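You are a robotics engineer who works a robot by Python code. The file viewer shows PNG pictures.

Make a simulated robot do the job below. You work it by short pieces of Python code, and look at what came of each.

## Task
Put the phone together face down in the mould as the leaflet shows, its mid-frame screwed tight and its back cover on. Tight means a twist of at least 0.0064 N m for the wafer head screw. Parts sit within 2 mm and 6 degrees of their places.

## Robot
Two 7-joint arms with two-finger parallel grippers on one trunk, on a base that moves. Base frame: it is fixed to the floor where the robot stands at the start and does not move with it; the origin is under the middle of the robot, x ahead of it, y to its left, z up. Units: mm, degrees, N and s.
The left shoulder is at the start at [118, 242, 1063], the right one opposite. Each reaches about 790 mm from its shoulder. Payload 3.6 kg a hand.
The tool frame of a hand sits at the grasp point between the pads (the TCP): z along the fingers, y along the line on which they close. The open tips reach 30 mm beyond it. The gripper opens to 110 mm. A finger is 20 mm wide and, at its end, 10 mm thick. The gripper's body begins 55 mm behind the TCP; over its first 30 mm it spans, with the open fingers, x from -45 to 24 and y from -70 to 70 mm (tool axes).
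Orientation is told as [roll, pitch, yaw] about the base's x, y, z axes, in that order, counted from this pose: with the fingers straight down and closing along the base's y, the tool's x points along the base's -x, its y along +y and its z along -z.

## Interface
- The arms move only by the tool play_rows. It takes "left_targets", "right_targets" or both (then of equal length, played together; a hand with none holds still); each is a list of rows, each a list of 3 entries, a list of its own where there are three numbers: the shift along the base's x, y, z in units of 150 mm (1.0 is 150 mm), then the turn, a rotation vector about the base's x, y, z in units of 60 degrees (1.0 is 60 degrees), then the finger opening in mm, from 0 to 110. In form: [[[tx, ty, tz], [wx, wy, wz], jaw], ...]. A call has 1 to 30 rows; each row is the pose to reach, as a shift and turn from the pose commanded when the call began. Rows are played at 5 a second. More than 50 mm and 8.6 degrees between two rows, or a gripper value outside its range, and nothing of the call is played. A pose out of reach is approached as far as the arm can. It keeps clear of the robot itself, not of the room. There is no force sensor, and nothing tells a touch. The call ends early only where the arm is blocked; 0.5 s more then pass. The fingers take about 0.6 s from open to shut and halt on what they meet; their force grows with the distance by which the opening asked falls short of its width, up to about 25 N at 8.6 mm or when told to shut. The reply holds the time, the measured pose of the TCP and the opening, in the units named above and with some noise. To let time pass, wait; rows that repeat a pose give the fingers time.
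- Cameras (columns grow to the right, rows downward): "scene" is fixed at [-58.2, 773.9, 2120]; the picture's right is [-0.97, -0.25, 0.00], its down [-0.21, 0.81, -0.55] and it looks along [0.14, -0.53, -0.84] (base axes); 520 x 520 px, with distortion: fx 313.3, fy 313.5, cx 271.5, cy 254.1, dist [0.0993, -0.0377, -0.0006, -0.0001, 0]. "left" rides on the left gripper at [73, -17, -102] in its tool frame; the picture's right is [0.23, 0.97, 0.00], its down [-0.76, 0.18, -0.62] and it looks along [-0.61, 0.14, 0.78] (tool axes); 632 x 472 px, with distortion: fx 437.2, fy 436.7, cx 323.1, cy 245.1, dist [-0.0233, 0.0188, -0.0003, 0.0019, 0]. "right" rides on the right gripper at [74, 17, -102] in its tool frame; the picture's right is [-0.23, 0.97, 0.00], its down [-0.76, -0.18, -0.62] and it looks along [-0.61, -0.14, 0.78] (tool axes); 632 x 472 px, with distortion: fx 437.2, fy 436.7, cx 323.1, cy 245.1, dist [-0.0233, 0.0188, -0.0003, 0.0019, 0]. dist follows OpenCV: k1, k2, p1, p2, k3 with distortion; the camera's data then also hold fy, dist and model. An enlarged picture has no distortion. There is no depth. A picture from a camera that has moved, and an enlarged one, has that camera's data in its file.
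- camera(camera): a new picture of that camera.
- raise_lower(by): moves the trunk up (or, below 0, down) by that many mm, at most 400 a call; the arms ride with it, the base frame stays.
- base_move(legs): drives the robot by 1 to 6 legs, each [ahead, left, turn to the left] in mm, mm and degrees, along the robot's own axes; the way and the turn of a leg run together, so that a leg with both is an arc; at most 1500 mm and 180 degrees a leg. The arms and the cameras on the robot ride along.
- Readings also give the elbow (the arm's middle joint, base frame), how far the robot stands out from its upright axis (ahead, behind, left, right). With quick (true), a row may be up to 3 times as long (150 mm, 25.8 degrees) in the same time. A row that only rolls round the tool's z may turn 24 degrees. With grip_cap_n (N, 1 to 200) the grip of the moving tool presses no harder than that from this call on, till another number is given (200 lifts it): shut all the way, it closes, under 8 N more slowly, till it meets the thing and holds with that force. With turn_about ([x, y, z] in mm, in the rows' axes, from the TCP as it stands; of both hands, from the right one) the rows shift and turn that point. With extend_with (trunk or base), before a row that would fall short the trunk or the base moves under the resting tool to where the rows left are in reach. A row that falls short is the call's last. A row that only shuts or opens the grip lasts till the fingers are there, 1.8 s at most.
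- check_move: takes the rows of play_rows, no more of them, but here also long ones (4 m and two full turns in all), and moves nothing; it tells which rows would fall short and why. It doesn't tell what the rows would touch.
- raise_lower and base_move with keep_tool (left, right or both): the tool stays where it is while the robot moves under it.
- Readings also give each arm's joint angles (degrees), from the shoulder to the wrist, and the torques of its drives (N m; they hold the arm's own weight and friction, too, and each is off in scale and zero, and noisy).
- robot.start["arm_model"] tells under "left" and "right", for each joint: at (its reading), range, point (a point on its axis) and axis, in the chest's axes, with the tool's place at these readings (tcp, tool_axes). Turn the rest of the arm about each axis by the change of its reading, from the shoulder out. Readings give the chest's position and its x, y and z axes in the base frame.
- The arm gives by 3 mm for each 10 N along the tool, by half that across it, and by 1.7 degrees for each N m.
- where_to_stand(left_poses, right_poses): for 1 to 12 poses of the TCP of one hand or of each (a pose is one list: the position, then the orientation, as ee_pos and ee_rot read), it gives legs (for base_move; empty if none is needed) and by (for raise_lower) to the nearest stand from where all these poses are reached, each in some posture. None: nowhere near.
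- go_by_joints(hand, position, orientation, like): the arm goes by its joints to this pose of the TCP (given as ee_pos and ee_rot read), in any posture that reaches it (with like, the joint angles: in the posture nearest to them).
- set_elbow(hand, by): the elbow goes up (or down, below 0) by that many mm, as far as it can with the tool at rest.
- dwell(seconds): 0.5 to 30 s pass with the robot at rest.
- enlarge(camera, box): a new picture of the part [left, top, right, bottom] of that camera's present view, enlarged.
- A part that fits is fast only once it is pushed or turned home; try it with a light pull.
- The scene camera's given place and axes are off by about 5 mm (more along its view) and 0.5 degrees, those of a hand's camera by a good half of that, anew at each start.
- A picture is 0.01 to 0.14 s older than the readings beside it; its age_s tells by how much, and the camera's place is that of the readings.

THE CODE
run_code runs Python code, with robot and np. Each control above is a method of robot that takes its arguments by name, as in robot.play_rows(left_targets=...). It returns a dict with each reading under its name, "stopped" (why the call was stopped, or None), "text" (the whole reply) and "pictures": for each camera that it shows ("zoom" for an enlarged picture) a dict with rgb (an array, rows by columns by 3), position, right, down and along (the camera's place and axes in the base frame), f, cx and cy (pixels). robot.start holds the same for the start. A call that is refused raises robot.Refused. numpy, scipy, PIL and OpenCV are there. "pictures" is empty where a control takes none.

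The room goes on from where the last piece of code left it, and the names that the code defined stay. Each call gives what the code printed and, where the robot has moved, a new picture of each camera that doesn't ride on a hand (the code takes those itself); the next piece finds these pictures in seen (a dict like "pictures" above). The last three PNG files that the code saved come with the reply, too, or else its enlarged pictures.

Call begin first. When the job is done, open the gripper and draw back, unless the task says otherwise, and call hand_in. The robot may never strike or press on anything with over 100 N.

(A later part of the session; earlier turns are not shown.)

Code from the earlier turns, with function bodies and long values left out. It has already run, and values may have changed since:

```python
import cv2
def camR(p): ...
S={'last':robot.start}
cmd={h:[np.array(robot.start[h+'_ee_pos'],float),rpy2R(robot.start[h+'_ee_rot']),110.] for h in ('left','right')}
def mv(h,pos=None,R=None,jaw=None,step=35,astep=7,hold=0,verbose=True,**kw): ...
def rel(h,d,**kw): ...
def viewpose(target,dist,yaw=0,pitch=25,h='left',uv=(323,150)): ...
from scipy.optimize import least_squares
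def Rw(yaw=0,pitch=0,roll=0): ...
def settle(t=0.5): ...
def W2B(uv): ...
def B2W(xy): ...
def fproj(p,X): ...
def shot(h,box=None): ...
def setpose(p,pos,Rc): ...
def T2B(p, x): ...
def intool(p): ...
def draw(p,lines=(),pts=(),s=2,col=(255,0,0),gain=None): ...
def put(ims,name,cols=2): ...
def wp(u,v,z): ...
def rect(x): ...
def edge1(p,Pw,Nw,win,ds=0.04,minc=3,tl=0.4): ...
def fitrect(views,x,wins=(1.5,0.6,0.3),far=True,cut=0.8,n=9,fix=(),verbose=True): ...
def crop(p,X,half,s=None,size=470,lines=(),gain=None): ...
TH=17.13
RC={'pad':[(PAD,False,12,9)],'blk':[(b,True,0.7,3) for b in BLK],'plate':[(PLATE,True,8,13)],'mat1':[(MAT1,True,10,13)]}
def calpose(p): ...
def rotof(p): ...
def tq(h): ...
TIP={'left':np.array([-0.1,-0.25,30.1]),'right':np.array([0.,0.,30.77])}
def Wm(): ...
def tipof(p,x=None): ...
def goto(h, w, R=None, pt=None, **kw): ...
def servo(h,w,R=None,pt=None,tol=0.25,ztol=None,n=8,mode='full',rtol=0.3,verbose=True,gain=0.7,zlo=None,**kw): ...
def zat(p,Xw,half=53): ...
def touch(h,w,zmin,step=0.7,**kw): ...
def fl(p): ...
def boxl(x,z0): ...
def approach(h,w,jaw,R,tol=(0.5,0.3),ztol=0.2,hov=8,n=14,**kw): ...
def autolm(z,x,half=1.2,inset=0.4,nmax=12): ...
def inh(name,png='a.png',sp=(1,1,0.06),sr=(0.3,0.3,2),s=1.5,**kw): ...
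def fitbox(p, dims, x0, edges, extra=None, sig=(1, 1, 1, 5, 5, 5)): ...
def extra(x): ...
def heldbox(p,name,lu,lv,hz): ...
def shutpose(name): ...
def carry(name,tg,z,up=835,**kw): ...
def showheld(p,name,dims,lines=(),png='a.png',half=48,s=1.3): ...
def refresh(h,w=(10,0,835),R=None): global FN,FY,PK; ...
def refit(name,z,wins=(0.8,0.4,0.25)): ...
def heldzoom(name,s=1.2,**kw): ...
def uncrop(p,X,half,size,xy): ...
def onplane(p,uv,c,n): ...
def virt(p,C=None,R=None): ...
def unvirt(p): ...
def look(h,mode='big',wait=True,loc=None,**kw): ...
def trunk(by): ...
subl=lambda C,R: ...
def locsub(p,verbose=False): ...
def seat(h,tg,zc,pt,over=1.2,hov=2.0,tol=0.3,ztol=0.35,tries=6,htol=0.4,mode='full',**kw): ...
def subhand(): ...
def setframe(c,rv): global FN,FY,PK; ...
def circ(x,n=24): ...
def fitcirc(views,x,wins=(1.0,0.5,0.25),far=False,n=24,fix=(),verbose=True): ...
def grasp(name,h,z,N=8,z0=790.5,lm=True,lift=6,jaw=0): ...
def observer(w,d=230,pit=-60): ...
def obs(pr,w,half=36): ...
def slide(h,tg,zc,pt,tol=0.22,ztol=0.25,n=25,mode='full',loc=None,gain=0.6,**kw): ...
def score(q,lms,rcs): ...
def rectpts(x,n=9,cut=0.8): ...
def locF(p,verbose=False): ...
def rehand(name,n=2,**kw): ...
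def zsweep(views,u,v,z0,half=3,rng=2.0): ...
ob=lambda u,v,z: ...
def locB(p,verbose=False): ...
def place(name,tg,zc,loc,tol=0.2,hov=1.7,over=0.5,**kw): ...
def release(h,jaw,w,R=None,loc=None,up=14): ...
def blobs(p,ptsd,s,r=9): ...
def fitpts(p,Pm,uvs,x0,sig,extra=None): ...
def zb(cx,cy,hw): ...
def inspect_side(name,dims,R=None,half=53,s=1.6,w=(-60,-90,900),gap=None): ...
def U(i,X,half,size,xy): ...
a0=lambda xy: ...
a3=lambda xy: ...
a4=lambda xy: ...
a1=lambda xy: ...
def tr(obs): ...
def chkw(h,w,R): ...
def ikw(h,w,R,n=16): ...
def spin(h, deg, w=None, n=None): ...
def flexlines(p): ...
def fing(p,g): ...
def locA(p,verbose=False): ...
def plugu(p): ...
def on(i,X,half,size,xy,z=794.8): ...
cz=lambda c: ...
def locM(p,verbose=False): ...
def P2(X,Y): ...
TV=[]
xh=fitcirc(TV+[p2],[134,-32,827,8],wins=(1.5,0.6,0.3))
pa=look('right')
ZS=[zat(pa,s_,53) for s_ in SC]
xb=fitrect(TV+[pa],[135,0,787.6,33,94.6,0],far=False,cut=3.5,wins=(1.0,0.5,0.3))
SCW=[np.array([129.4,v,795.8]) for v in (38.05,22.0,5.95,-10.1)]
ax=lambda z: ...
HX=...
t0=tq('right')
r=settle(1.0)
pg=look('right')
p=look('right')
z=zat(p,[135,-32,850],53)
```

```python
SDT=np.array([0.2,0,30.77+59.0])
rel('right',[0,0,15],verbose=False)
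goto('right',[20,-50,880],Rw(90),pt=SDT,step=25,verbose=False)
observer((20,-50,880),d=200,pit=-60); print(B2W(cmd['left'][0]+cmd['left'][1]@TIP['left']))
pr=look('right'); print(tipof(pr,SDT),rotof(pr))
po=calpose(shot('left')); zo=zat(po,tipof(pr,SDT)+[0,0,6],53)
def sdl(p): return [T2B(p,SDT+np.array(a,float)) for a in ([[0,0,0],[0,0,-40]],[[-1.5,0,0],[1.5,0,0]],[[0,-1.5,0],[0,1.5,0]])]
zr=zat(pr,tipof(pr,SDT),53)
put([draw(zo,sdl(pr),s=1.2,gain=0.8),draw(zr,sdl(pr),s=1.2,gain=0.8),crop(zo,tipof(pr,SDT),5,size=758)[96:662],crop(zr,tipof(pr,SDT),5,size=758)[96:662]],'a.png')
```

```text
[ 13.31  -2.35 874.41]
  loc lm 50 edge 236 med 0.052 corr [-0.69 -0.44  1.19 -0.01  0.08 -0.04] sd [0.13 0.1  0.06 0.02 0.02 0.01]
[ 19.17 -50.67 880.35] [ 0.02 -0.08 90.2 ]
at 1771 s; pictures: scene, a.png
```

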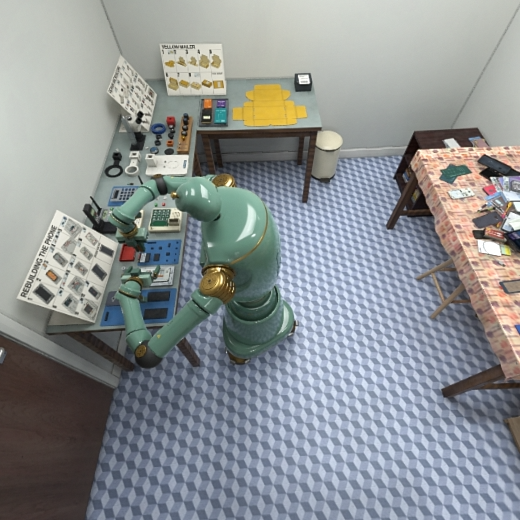

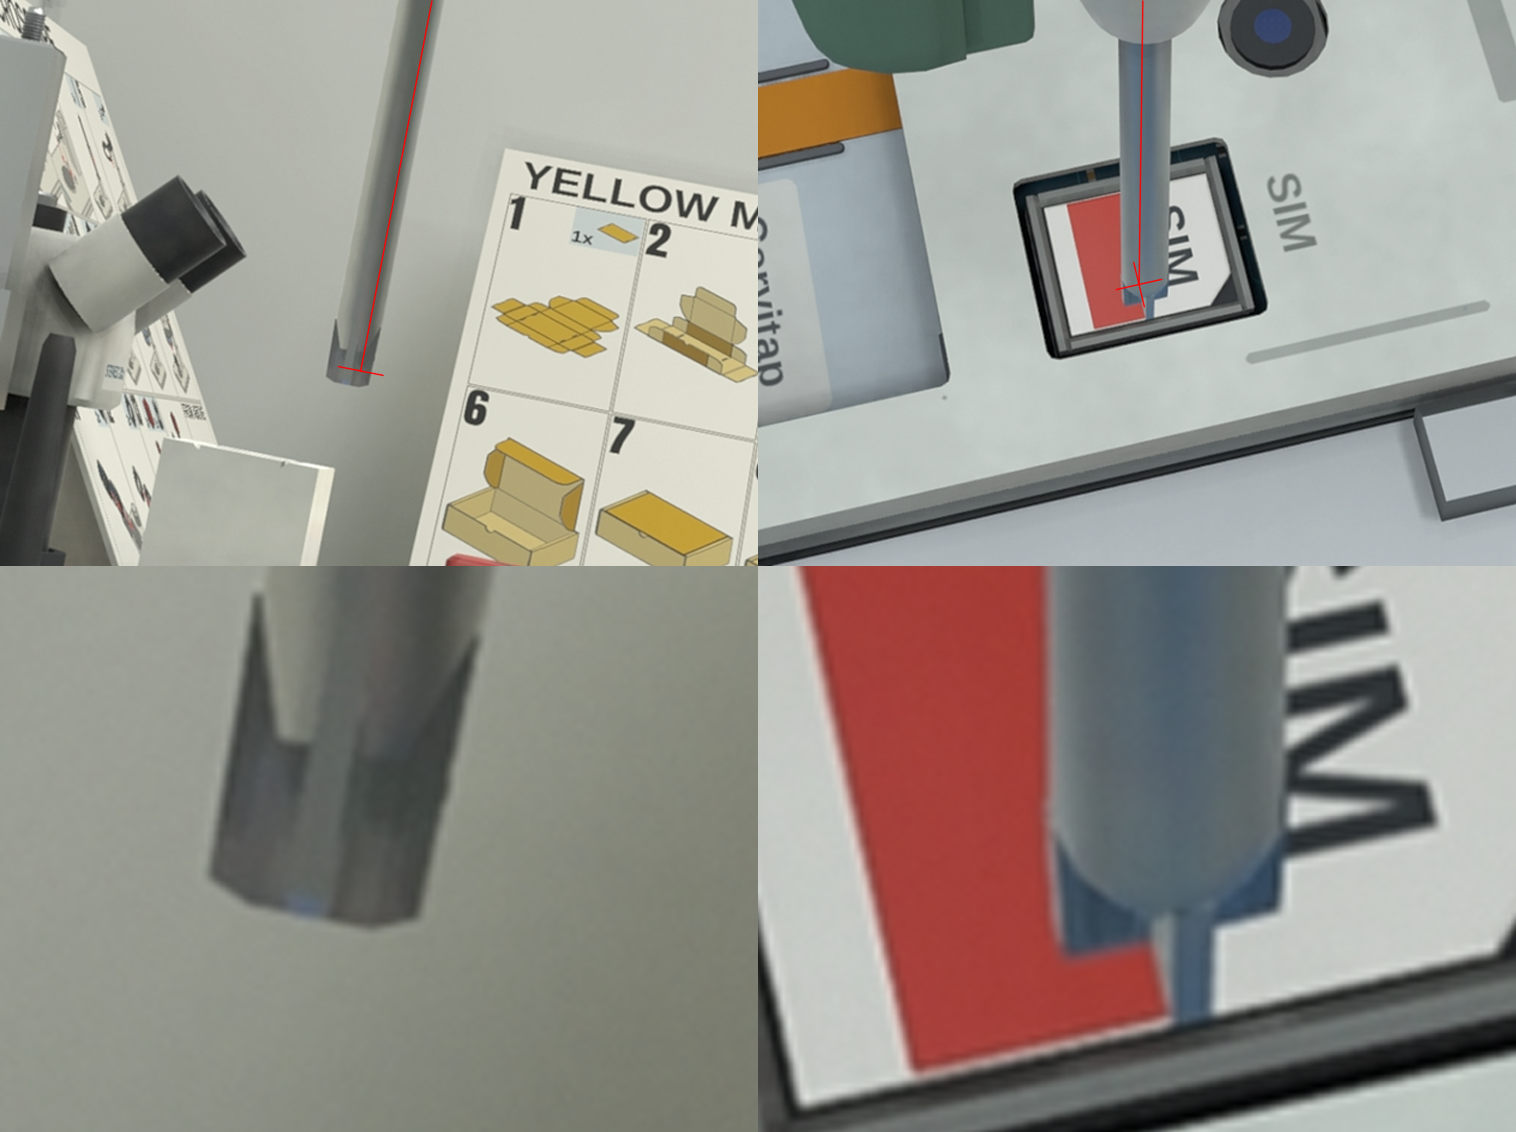

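```python
from scipy.ndimage import map_coordinates, gaussian_filter
def shaft(zo,X0,zs=(4,18),hw=3.0,verbose=False):
    # side view: centre line and bottom of the shaft near base point X0 (the guessed tip); returns base points
    g=gaussian_filter(zo['rgb'].astype(float).mean(2),0.8); c=np.array(zo['position']); d=X0-c; d/=np.linalg.norm(d)
    a=np.cross(d,[0,0,1.]); a/=np.linalg.norm(a); up=np.array([0,0,1.])
    ss=np.arange(-hw,hw,0.02); C=[]
    samp=lambda P:(lambda uv:map_coordinates(g,[uv[:,1],uv[:,0]],order=1,mode='nearest'))(fproj(zo,P))
    for z in np.linspace(*zs,15):
        pr_=np.mean([samp(X0+up*(z+dz)+ss[:,None]*a) for dz in (-.3,0,.3)],0); gr=abs(np.gradient(gaussian_filter(pr_,2)))
        n=int(round(3.0/0.02)); best=max(((gr[:-k]*gr[k:]).max(),k) for k in range(n-8,n+6)); k=best[1]; i=np.argmax(gr[:-k]*gr[k:]); C.append((z,(ss[i]+ss[i+k])/2,k*0.02))
    C=np.array(C); f=least_squares(lambda x:x[0]+x[1]*C[:,0]-C[:,1],[np.median(C[:,1]),0],loss='cauchy',f_scale=0.03).x
    zz=np.arange(-3,2.5,0.02); pr_=np.mean([samp(X0+zz[:,None]*up+(f[0]+o)*a) for o in (-.7,-.5,.5,.7)],0); gr=abs(np.gradient(gaussian_filter(pr_,2))); zb=zz[np.argmax(gr)]
    if verbose: print('shaft off %.2f slope %.2f deg width %.2f bottom %.2f'%(f[0],np.degrees(f[1]),np.median(C[:,2]),zb))
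    return X0+zb*up+(f[0]+f[1]*zb)*a, f[1], a
CAL=[]; ims=[]
for yw in (90,180,250,135,0):
    goto('right',[20,-50,880],Rw((yw+90)/2) if abs(yw-90)>170 else cmd['right'][1],pt=SDT,verbose=False)
    goto('right',[20,-50,880],Rw(yw),pt=SDT,verbose=False); pr=look('right',verbose=False)
    zo=zat(po,tipof(pr,SDT)+[0,0,6],53); X,sl,a=shaft(zo,T2B(pr,SDT),verbose=True); CAL.append((pr,X,sl,a,calpose(pr)))
    print(yw,S['last']['right_joint angles'],tipof(pr,SDT),tipof(calpose(pr),SDT),pr['sd'][:3])
    ims.append(crop(zo,tipof(pr,SDT),5,size=300,lines=[B2W(np.array([X-a,X+a,X,X+[0,0,4]]))]))
put(ims,'a.png',cols=5)
```

```text
shaft off -0.71 slope -0.09 deg width 2.88 bottom -1.02
90 [91.6, 18.7, -70.6, 100.6, 134.6, -136.9, 39.1] [ 19.14 -50.65 880.33] [ 20.06 -50.18 879.2 ] [0.13 0.1  0.06]
shaft off -1.01 slope 1.23 deg width 2.88 bottom -1.12
180 [91.0, 18.1, -69.5, 100.5, 135.4, -138.8, -49.2] [ 19.07 -49.51 881.38] [ 20.57 -48.62 879.85] [0.16 0.15 0.18]
shaft off -0.69 slope 0.30 deg width 2.90 bottom -0.84
250 [90.3, 18.0, -68.7, 100.6, 136.1, -140.4, -117.9] [ 18.18 -50.81 881.85] [ 17.82 -49.63 880.63] [0.16 0.12 0.08]
shaft off -1.32 slope 0.83 deg width 2.94 bottom -0.88
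135 [109.0, 21.2, -91.3, 100.6, 131.9, -109.6, -21.8] [ 18.93 -53.48 881.7 ] [ 21.24 -53.43 881.66] [0.19 0.24 0.13]
shaft off 0.30 slope -1.33 deg width 2.88 bottom -1.00
0 [131.0, 15.2, -118.3, 100.2, 139.0, -80.3, 94.0] [ 19.58 -50.01 881.65] [ 20.64 -52.09 881.43] [0.15 0.13 0.1 ]
at 1788 s; pictures: scene, a.png
```

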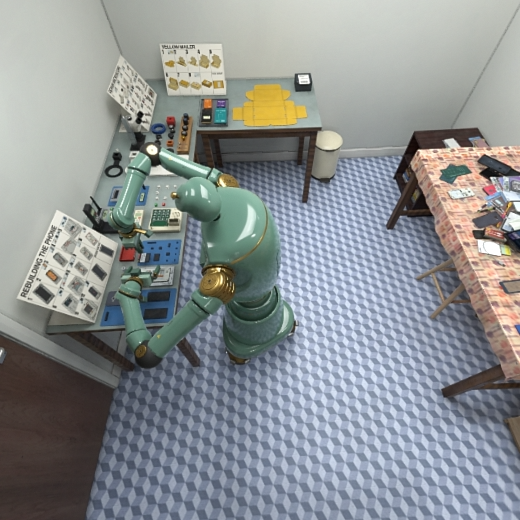

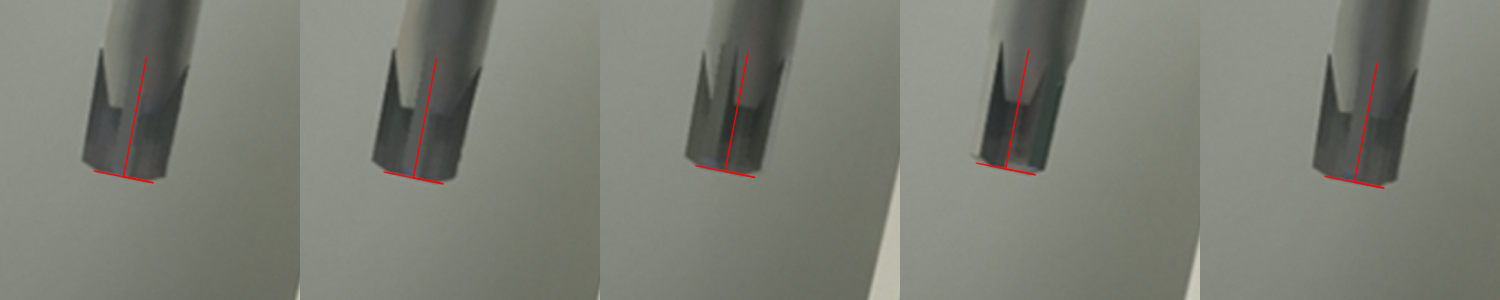

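```python
SDT=np.array([0.83,-0.3,90.8])
goto('left',[-20,160,900],Rw(270,-45),verbose=False)
goto('right',[20,-50,880],Rw(90),pt=SDT,verbose=False); print(S['last']['right_joint angles'])
s0=SCW[0]
goto('right',[100,38,860],pt=SDT,verbose=False); goto('right',[s0[0],s0[1],815],pt=SDT,step=20,verbose=False)
def watch(w,yaw=285,pit=-45,d=200,jaw=80):
    P,R=viewpose(wp(*w),d,TH+yaw,pit,'left',uv=(323,150)); t=B2W(P+R@TIP['left']); print('left tips',t)
    mv('left',P+[0,0,25],R,jaw=jaw,verbose=False); mv('left',P,R,verbose=False); settle(); S['po']=look('left',verbose=False); return S['po']
po=watch([s0[0],s0[1],797],yaw=290,d=215)
p=servo('right',[s0[0],s0[1],799],Rw(90),pt=SDT,tol=0.5,ztol=0.6); print(S['last']['right_joint angles'])
def both(p,w,lines=(),half=6):
    zr=zat(p,w,53); zo=zat(S['po'],w,53); L=[B2W(l) for l in sdl(p)[1:]]+list(lines)
    return [crop(zr,w,half,size=500,lines=L,gain=0.8),crop(zr,w,half,size=500,gain=0.8),crop(zo,w,half,size=500,gain=0.8)]
def xh_(s,r=1.9): return [s+np.array([[-r,0,0],[r,0,0]]),s+np.array([[0,-r,0],[0,r,0]])]
put(both(p,s0,xh_(s0)),'a.png',cols=3)
```

```text
[116.0, 20.2, -99.3, 100.5, 132.9, -100.6, 18.1]
left tips [105.59  89.98 825.62]
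servo right it 8 at [128.89  38.64 799.08] err [-0.51  0.59  0.08] rot err [ 0.26 -0.08 -0.1 ] sd [0.24 0.23 0.17] not within tol
[100.6, -5.5, -97.3, 51.7, 124.3, -100.2, -3.4]
at 1807 s; pictures: scene, a.png
```

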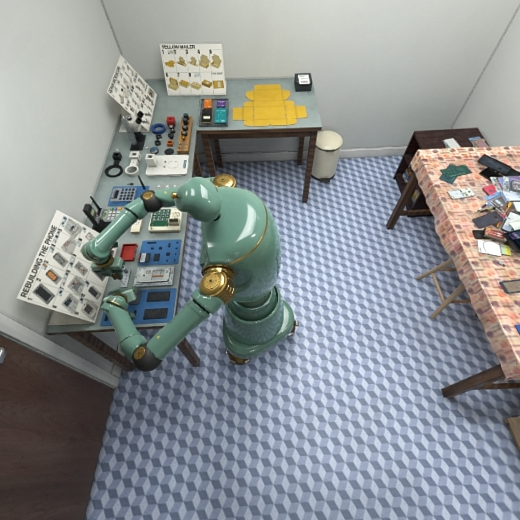

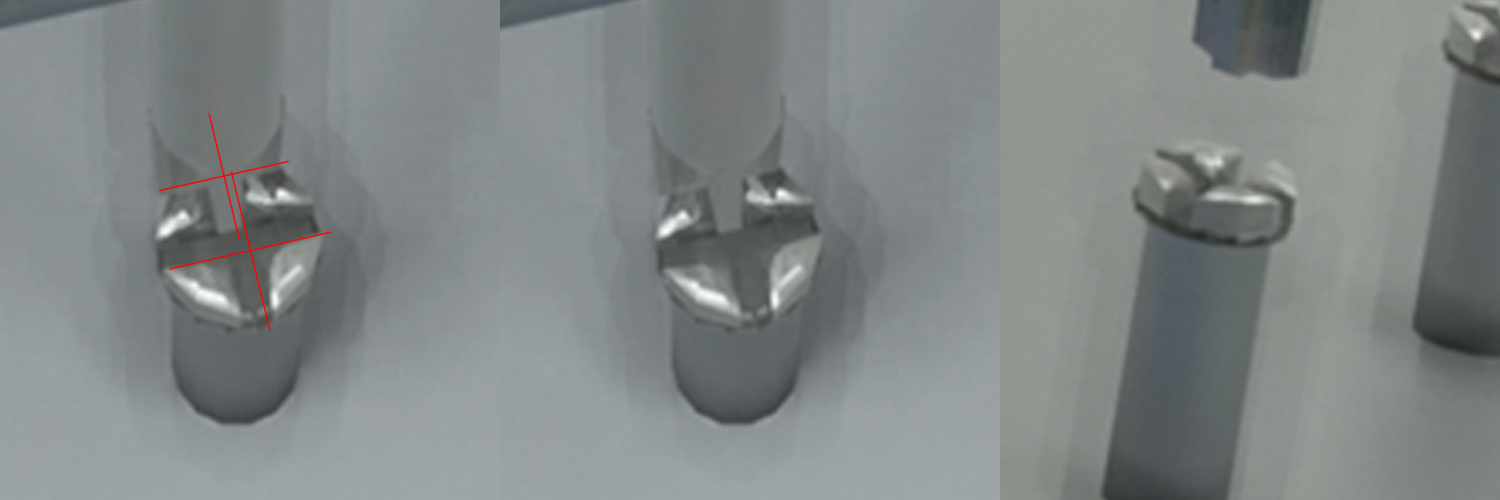

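```python
tgs=np.array([129.15,38.2])
p=servo('right',[tgs[0],tgs[1],797.2],None,pt=SDT,tol=0.35,ztol=0.6,n=10,gain=0.6); t=tipof(p,SDT); t0=tq('right')
ims=both(p,s0,xh_(np.r_[tgs,795.8]))
rel('right',Wm()@np.r_[(tgs-t[:2])*0.6,794.2-t[2]],verbose=False); p=look('right','full'); print(tipof(p,SDT),tq('right')-t0)
ims+=both(p,s0,xh_(np.r_[tgs,795.8]))
put(ims,'a.png',cols=3)
```

```text
servo right it 6 at [129.35  38.41 797.02] err [ 0.2   0.21 -0.18] rot err [0. 0. 0.] sd [0.23 0.16 0.16] OK
  loc lm 0 edge 19 med 0.033 corr [-1.66  2.55 -0.23  0.04  0.04 -0.  ] sd [0.24 0.27 0.16 0.06 0.06 0.06]
[129.13  38.91 796.19] [-1.94 -0.11 -0.84  0.24  0.1   0.05 -0.01]
at 1814 s; pictures: scene, a.png
```

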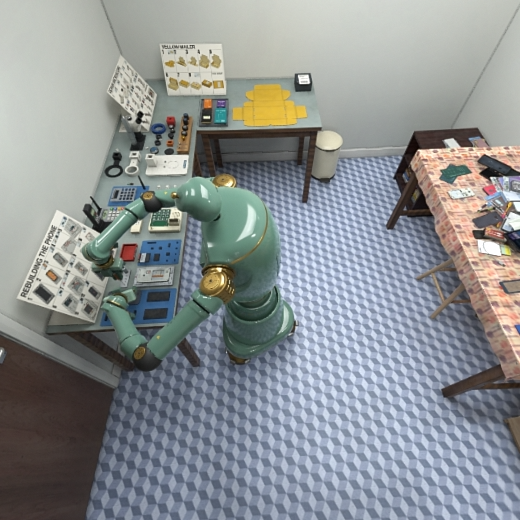

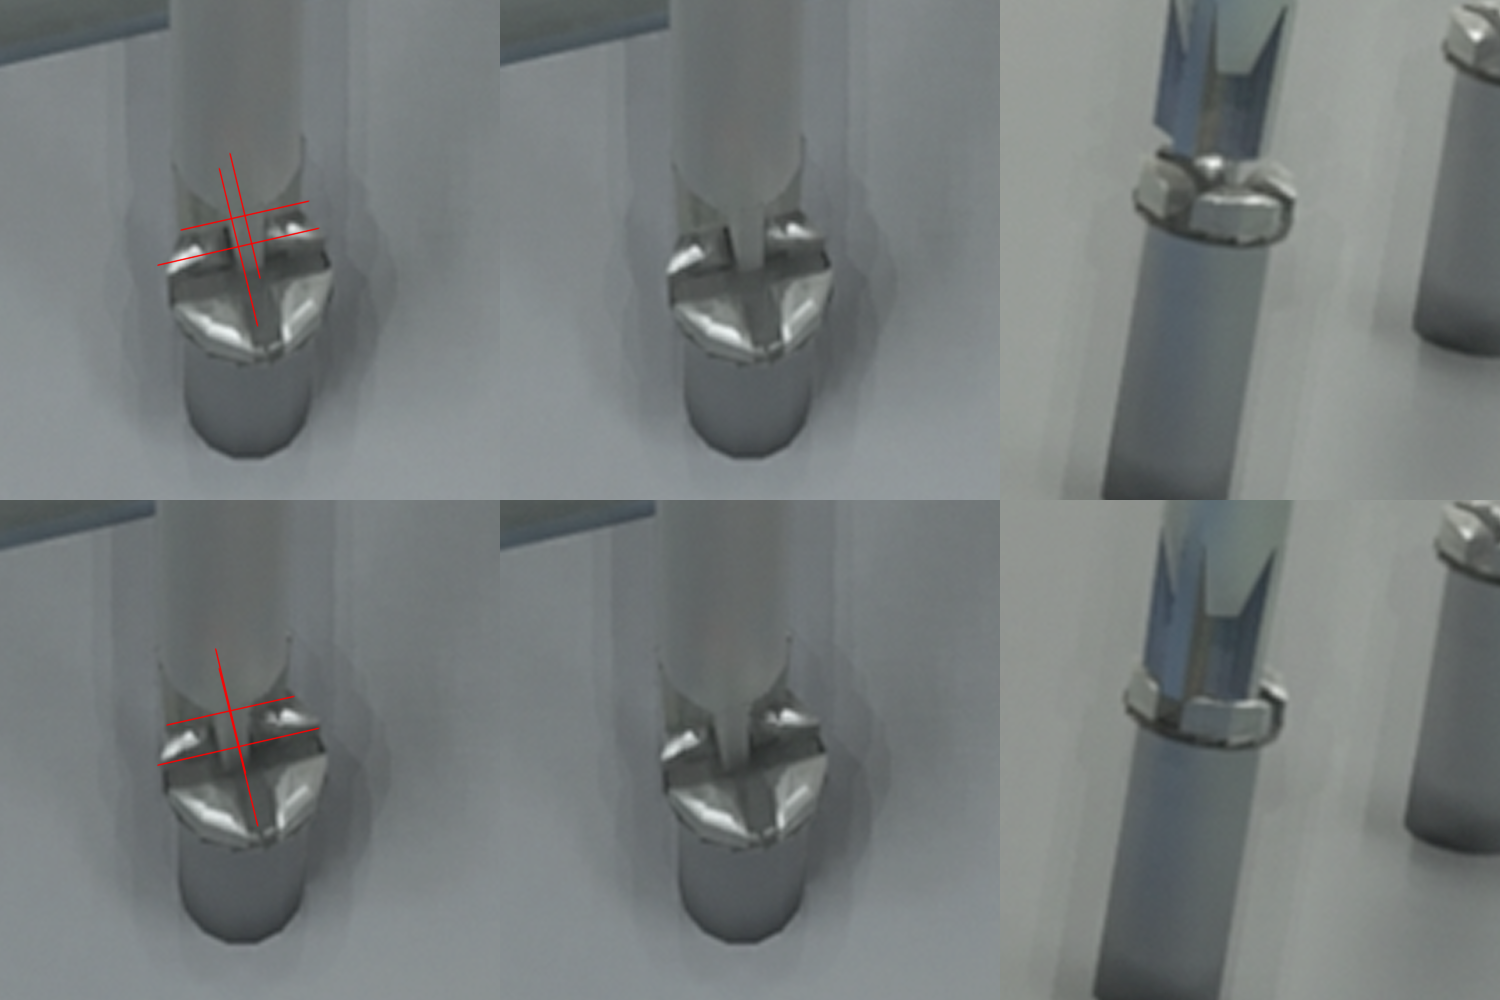

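```python
rel('right',[0,0,4],verbose=False); p=look('right'); print(tipof(p,SDT))
L_=[W2B(circ(xh)),W2B(rect(xb))]+[W2B(circ(np.r_[s_[:2],795.4,1.9])) for s_ in SCW]
put([draw(p,L_,s=0.8)],'a.png',cols=1)
```

```text
loc lm 0 edge 27 med 0.057 corr [-1.52  2.12  0.27  0.04  0.04 -0.01] sd [0.25 0.25 0.18 0.07 0.07 0.06]
[128.73  38.64 797.72]
at 1815 s; pictures: scene, a.png
```

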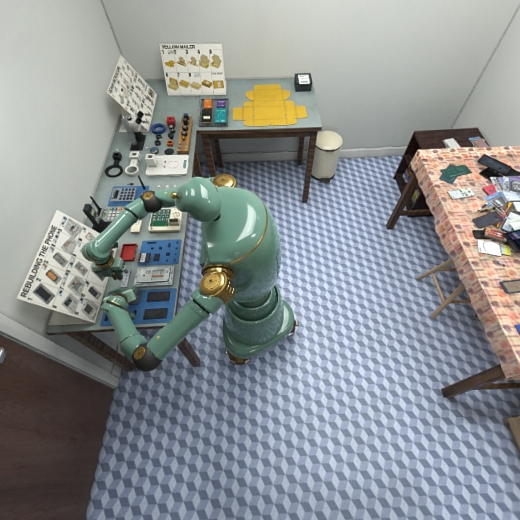

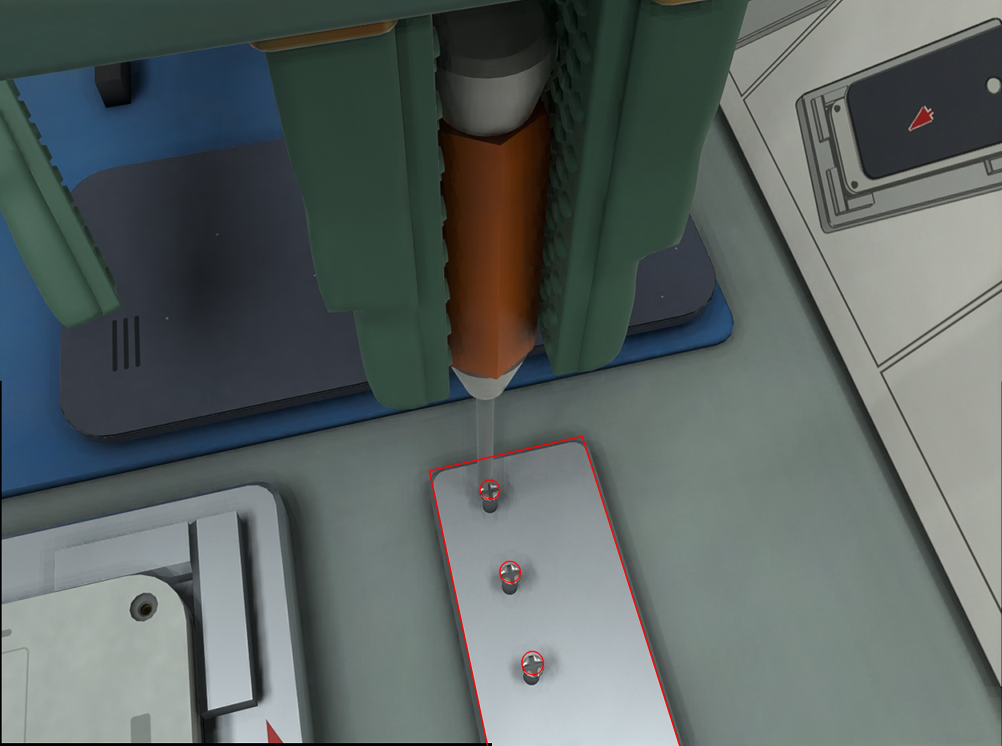

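```python
def arcfit(z,c,R,span=75,wins=(1.2,0.4,0.25),fixR=True,n=15,side=1,minc=3):
    # circle (centre c, radius R) from the arc that faces the camera (side=1) or away (-1); full circle with span=180
    c=np.array(c,float); cw=B2W(z['position']); a0=np.arctan2(*(cw-c)[1::-1])+(0 if side>0 else np.pi); A=a0+np.radians(np.linspace(-span,span,n)); N=np.c_[np.cos(A),np.sin(A),0*A]; e=np.array([9.])
    for w in wins:
        Q=[]
        for nn in N:
            d=edge1(z,c+R*nn,nn,w,tl=0.15,minc=minc)
            if d is not None: Q.append(c+(R+d)*nn)
        if len(Q)<5: return c,R,9,len(Q)
        Q=np.array(Q); f=lambda x:np.linalg.norm(Q[:,:2]-x[:2],axis=1)-(R if fixR else x[2])
        s=least_squares(lambda x:np.r_[f(x),0.01*(x-np.r_[c[:2],R])],np.r_[c[:2],R],loss='cauchy',f_scale=max(0.04,w/8)); e=f(s.x); c=np.r_[s.x[:2],c[2]]; R=R if fixR else s.x[2]
    return c,R,np.median(abs(e)),len(Q)
ims=[]
for i in range(3):
    z=zat(p,SCW[i],53); 
    for zz_,nm in ((z,'now'),(ZS[i],'ref')):
        b=arcfit(zz_,np.r_[SCW[i][:2],788.43],1.5,fixR=False); h_=arcfit(zz_,np.r_[b[0][:2],794.8],1.9,fixR=False,span=100,wins=(0.4,0.25)); print(i,nm,b,h_)
        ims.append(crop(zz_,SCW[i]-[0,0,3],5,size=450,lines=[circ(np.r_[b[0],b[1]]),circ(np.r_[h_[0],h_[1]])]+xh_(np.r_[b[0][:2],795.05]),gain=0.8))
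put(ims[0::2]+ims[1::2],'a.png',cols=3)
```

```text
0 now (array([129.35,  37.48, 788.43]), np.float64(1.49620992590551), np.float64(0.005481403662765061), 15) (array([129.57,  38.04, 794.8 ]), np.float64(1.998896663941857), np.float64(0.023323651405880108), 8)
0 ref (array([129.36,  38.05, 788.43]), np.float64(1.4875989803636949), np.float64(0.005857869249631165), 15) (array([129.81,  37.99, 794.8 ]), np.float64(1.8574829930547816), np.float64(0.06593605579943307), 13)
1 now (array([129.28,  21.4 , 788.43]), np.float64(1.4964228576058654), np.float64(0.003719013981924091), 15) (array([129.4 ,  21.92, 794.8 ]), np.float64(1.9126474476724455), np.float64(0.0633972060335275), 11)
1 ref (array([129.34,  22.01, 788.43]), np.float64(1.48558485357932), np.float64(0.004490775596210916), 15) (array([129.17,  22.11, 794.8 ]), np.float64(1.570218281667729), np.float64(0.029191522721200514), 8)
2 now (array([129.27,   5.35, 788.43]), np.float64(1.489869465492523), np.float64(0.005908339804511442), 15) (array([129.3 ,   5.27, 794.8 ]), np.float64(1.8869660631811151), np.float64(0.014775405848004741), 6)
2 ref (array([129.35,   5.92, 788.43]), np.float64(1.4846091960155892), np.float64(0.004960402866418301), 15) (array([129.68,   5.64, 794.8 ]), np.float64(1.9155325497371847), np.float64(0.025938432852624205), 10)
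at 1815 s; pictures: a.png
```

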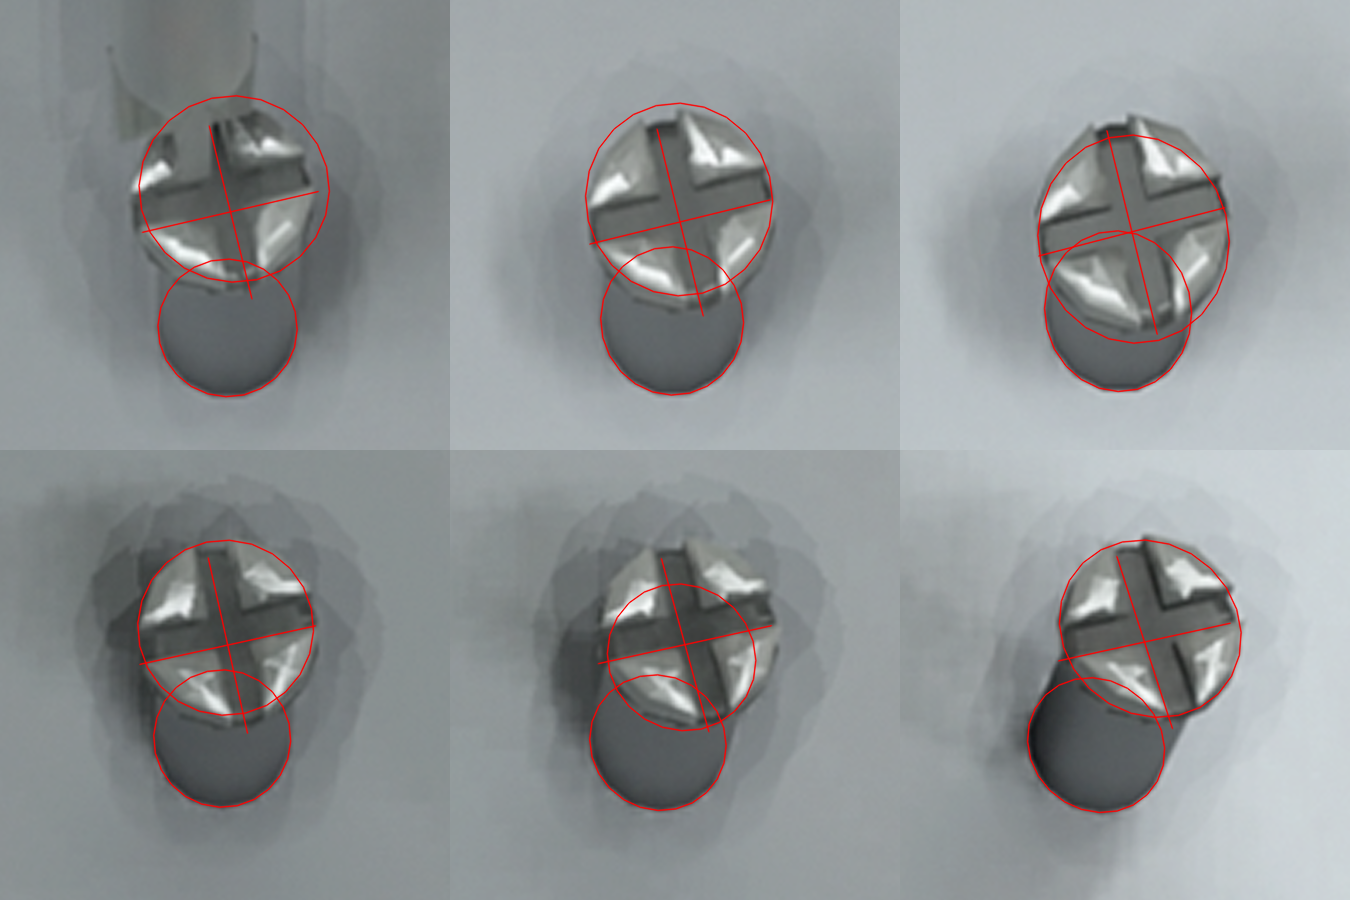

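```python
POST=[np.array([129.35,v,788.43]) for v in (38.05,22.0,5.93,-10.13)]; HT=796.4
S['pc']=np.array(p['position'])-np.array(calpose(p)['position'])+Wm()@np.array([0.05,0.58,0])
def locP(p,verbose=False):
    q=calpose(p); q=setpose(q,q['position']+S['pc'],camR(q)); pos0=np.array(q['position'])
    for wins in ((1.5,0.5,0.25),(0.4,0.25)):
        O=[]
        for c in POST:
            c2,_,e,n=arcfit(q,c,1.49,wins=wins)
            if e<0.03 and n>=11: d=W2B(c2)-q['position']; O.append((W2B(c),d/np.linalg.norm(d)))
        if len(O)<2: q['ok']=False; q['sd']=np.ones(3); print('locP few',len(O)); return q
        A=np.eye(3)*(0.02/0.7)**2; b=A@pos0
        for X,d in O: M=np.eye(3)-np.outer(d,d); A=A+M; b=b+M@X
        q=setpose(q,np.linalg.solve(A,b),camR(q))
    q['ok']=True; q['sd']=np.array([len(O),0,0.]); S['pc']=np.array(q['position'])-np.array(calpose(p)['position'])
    if verbose: print('locP',len(O),Wm().T@S['pc'])
    return q
PB=[250,0,400,112]
print(fproj(intool(shot('right')),SDT))
for i in range(3):
    p=look('right',loc=lambda p:locP(p,True)); print(tipof(p,SDT))
put(both(p,SCW[0],xh_(np.r_[POST[0][:2],795.75])),'a.png',cols=3)
```

```text
[321.65 110.08]
locP 3 [-1.63  2.87  0.59]
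[128.68  39.25 798.  ]
locP 3 [-1.62  2.87  0.59]
[128.69  39.26 798.  ]
locP 3 [-1.6   2.85  0.58]
[128.71  39.23 797.99]
at 1817 s; pictures: scene, a.png
```

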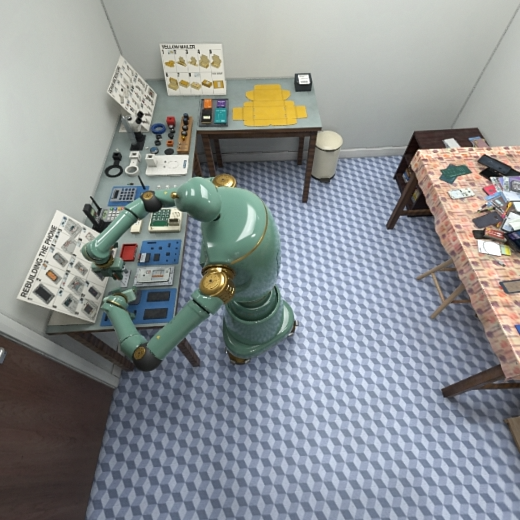

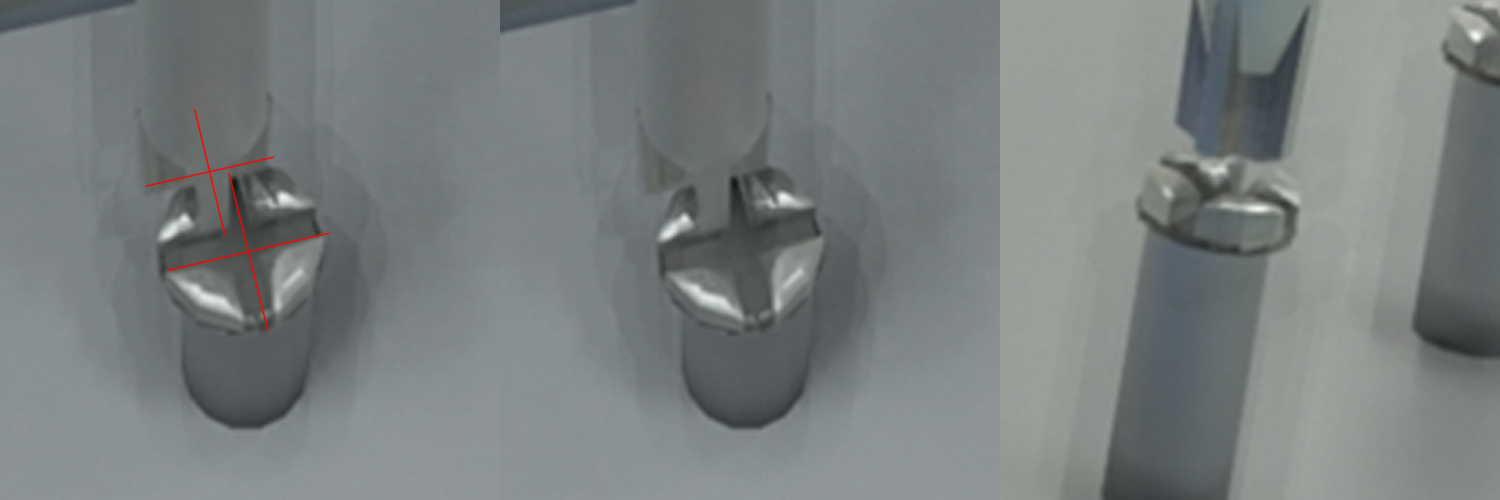

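```python
def engage(tg,zf,loc,hov=1.5,over=0.6,tries=8,htol=0.4,ztol=0.25,mode='big',wig=3):
    # tg: screw centre, zf: height of the slot floor
    tg=np.array(tg)
    for k in range(tries):
        p=servo('right',[tg[0],tg[1],zf+hov],None,pt=SDT,tol=htol,ztol=0.55,n=8,verbose=False,mode=mode,loc=loc,gain=0.6); t=tipof(p,SDT); t0=tq('right')
        rel('right',Wm()@np.r_[(tg-t[:2])*0.6,zf-over-t[2]],verbose=False); p=look('right',mode,loc=loc); e=tipof(p,SDT)-np.r_[tg,zf]
        print(' try',k,'hover',t-np.r_[tg,zf],'down',e,(tq('right')-t0)[:3])
        for j in range(wig):
            if e[2]<ztol or np.hypot(*e[:2])>1.0: break
            d=-e[:2]*0.8
            rel('right',Wm()@np.r_[d,-0.25],verbose=False); p=look('right',mode,loc=loc); e=tipof(p,SDT)-np.r_[tg,zf]; print('    wig',e,(tq('right')-t0)[:3])
        p['done']=e[2]<ztol and np.hypot(*e[:2])<0.6
        if p['done']: return p
        rel('right',[0,0,hov+over+0.5],verbose=False)
    return p
p=engage([129.27,38.12],795.75,locP,tries=3)
put(both(p,SCW[0],xh_(np.r_[POST[0][:2],795.75])),'a.png',cols=3)
```

```text
locP few 1
Traceback (most recent call last):
  File "code209", line 16, in <module>
    p=engage([129.27,38.12],795.75,locP,tries=3)
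  File "code209", line 5, in engage
    p=servo('right',[tg[0],tg[1],zf+hov],None,pt=SDT,tol=htol,ztol=0.55,n=8,verbose=False,mode=mode,loc=loc,gain=0.6); t=tipof(p,SDT); t0=tq('right')
  File "code48", line 5, in servo
    if not p['ok']: raise RuntimeError('no fix')
                    ^^^^^^^^^^^^^^^^^^^^^^^^^^^^
RuntimeError: no fix
at 1817 s; pictures: scene, 5044_zoom.png, 5045_zoom.png, 5046_zoom.png
```

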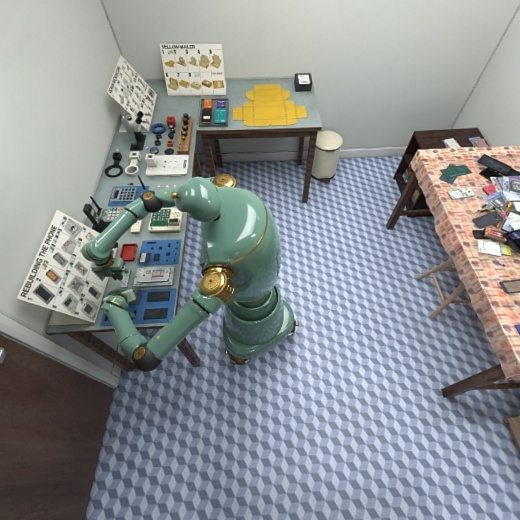

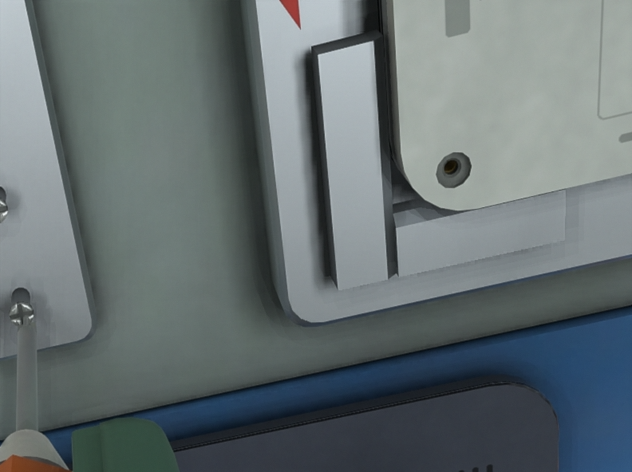

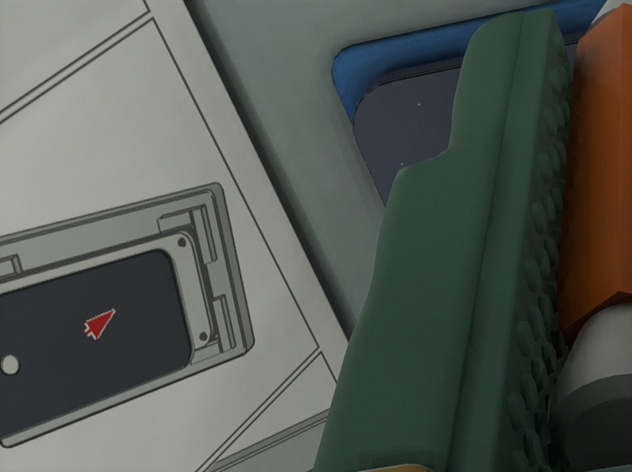

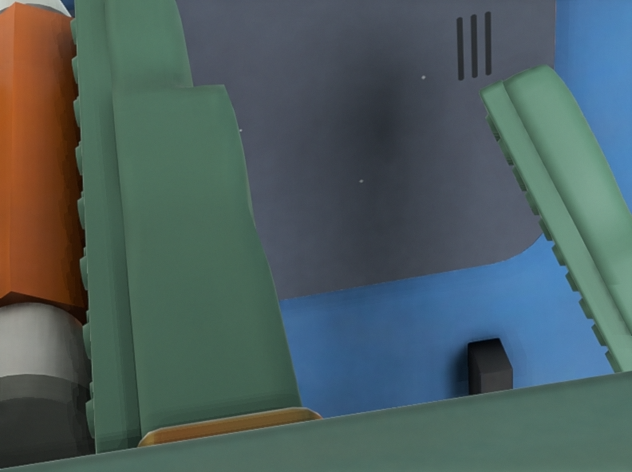

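```python
def postfit(q,c):
    best=None
    for d in ((0,0),(0.7,0),(-0.7,0),(0,0.7),(0,-0.7),(1.4,0),(-1.4,0),(0,1.4),(0,-1.4)):
        c2,_,e,n=arcfit(q,c+np.r_[d,0],1.49,wins=(0.7,0.3,0.2))
        if n>=13 and (best is None or e<best[1]): best=(c2,e)
        if best and best[1]<0.016: break
    return best if best and best[1]<0.035 else None
def locP(p,verbose=False):
    q=calpose(p); q=setpose(q,q['position']+S['pc'],camR(q)); pos0=np.array(q['position']); O=[]
    for c in POST:
        uv=fproj(q,W2B(c))
        if not(25<uv[0]<q['rgb'].shape[1]-25 and 20<uv[1]<q['rgb'].shape[0]-20): continue
        b=postfit(q,c)
        if b: d=W2B(b[0])-q['position']; O.append((W2B(c),d/np.linalg.norm(d),b[1]))
    if len(O)<1: q['ok']=False; q['sd']=np.ones(3); print('locP few',len(O)); return q
    w=(0.015/0.5)**2; A=np.diag([1e-6,1e-6,w]); b=A@pos0
    for X,d,_ in O: M=np.eye(3)-np.outer(d,d); A=A+M; b=b+M@X
    q=setpose(q,np.linalg.solve(A,b),camR(q))
    q['ok']=True; q['sd']=np.array([len(O),0,0.]); S['pc']=np.array(q['position'])-np.array(calpose(p)['position'])
    if verbose: print('locP',[round(o[2],3) for o in O],Wm().T@S['pc'])
    return q
PB=[222,0,402,135]
for i in range(3):
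    p=look('right',PB,loc=lambda p:locP(p,True)); print(tipof(p,SDT))
p=engage([129.27,38.12],795.75,locP,tries=3,mode=PB)
put(both(p,SCW[0],xh_(np.r_[POST[0][:2],795.75])),'a.png',cols=3)
```

```text
locP [np.float64(0.006), np.float64(0.01), np.float64(0.006)] [-1.62  3.4   0.93]
[128.71  39.24 797.93]
locP [np.float64(0.006), np.float64(0.008), np.float64(0.007)] [-1.62  3.39  0.97]
[128.71  39.24 797.97]
locP [np.float64(0.003), np.float64(0.006), np.float64(0.005)] [-1.63  3.39  0.97]
[128.7   39.23 797.97]
 try 0 hover [0.18 0.14 1.31] down [-0.22  0.17  0.19] [-0.69 -0.67 -0.41]
at 1826 s; pictures: scene, a.png
```

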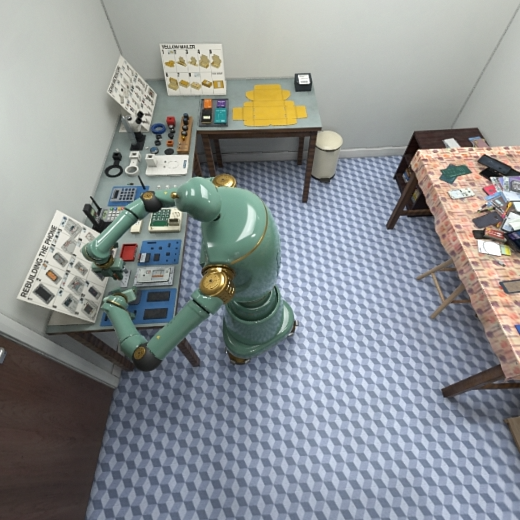

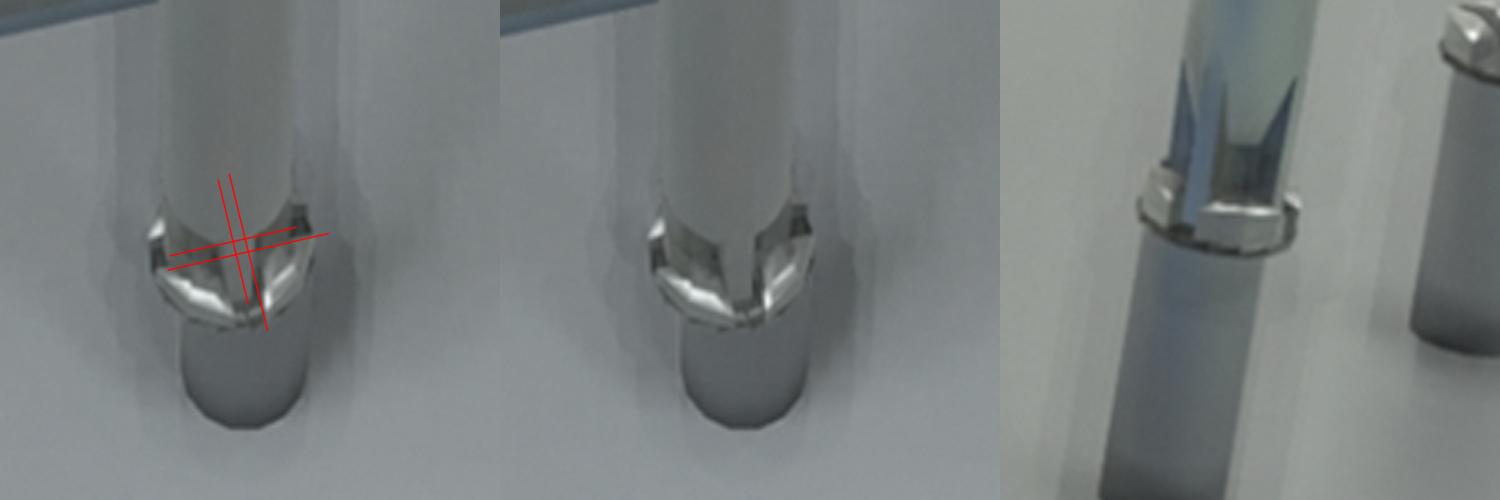

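```python
settle(1.0)
rel('right',[0,0,3],step=0.6,verbose=False); p=look('right',PB,loc=locP); print(tipof(p,SDT))
ims=both(p,SCW[0]+[0,0,2],xh_(np.r_[POST[0][:2],795.75]))
put(ims,'a.png',cols=3)
```

```text
[128.17  37.6  799.03]
at 1829 s; pictures: scene, a.png
```

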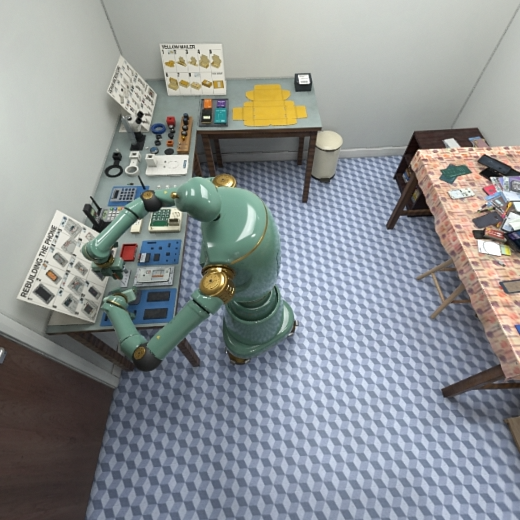

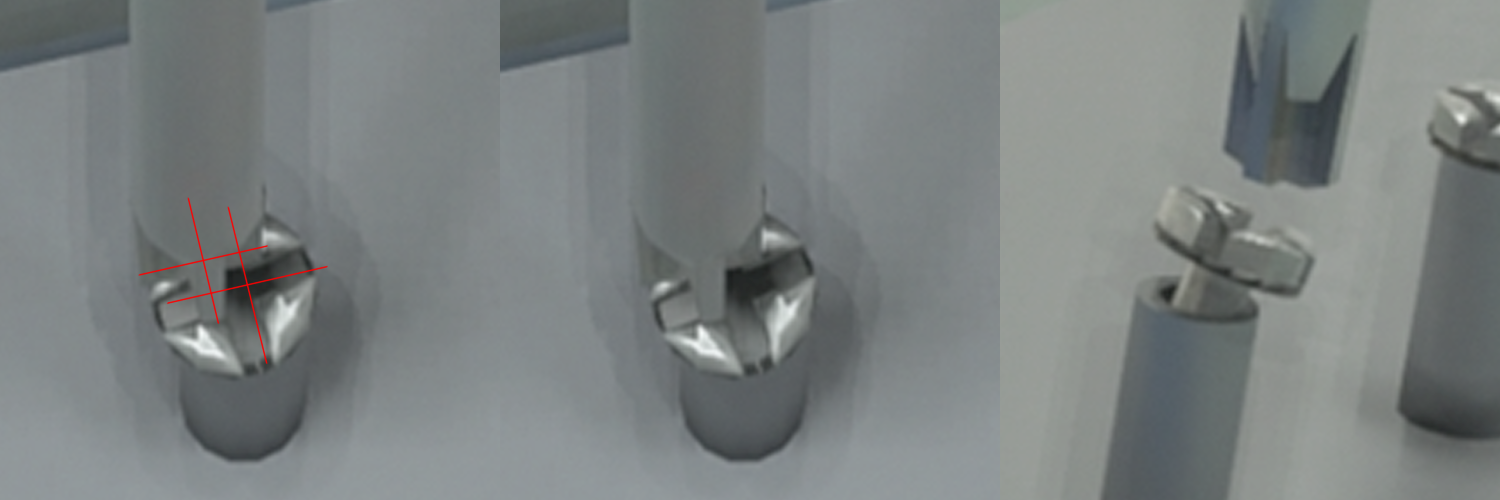

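```python
settle(1.5); p=look('right',PB,loc=locP); ims=both(p,SCW[0]+[0,0,2],())
rel('right',[0,0,6],step=2,verbose=False); p=look('right',PB,loc=locP); print(tipof(p,SDT))
ims+=both(p,SCW[0]+[0,0,2],())
put(ims,'a.png',cols=3)
```

```text
[127.6   36.62 803.56]
at 1832 s; pictures: scene, a.png
```

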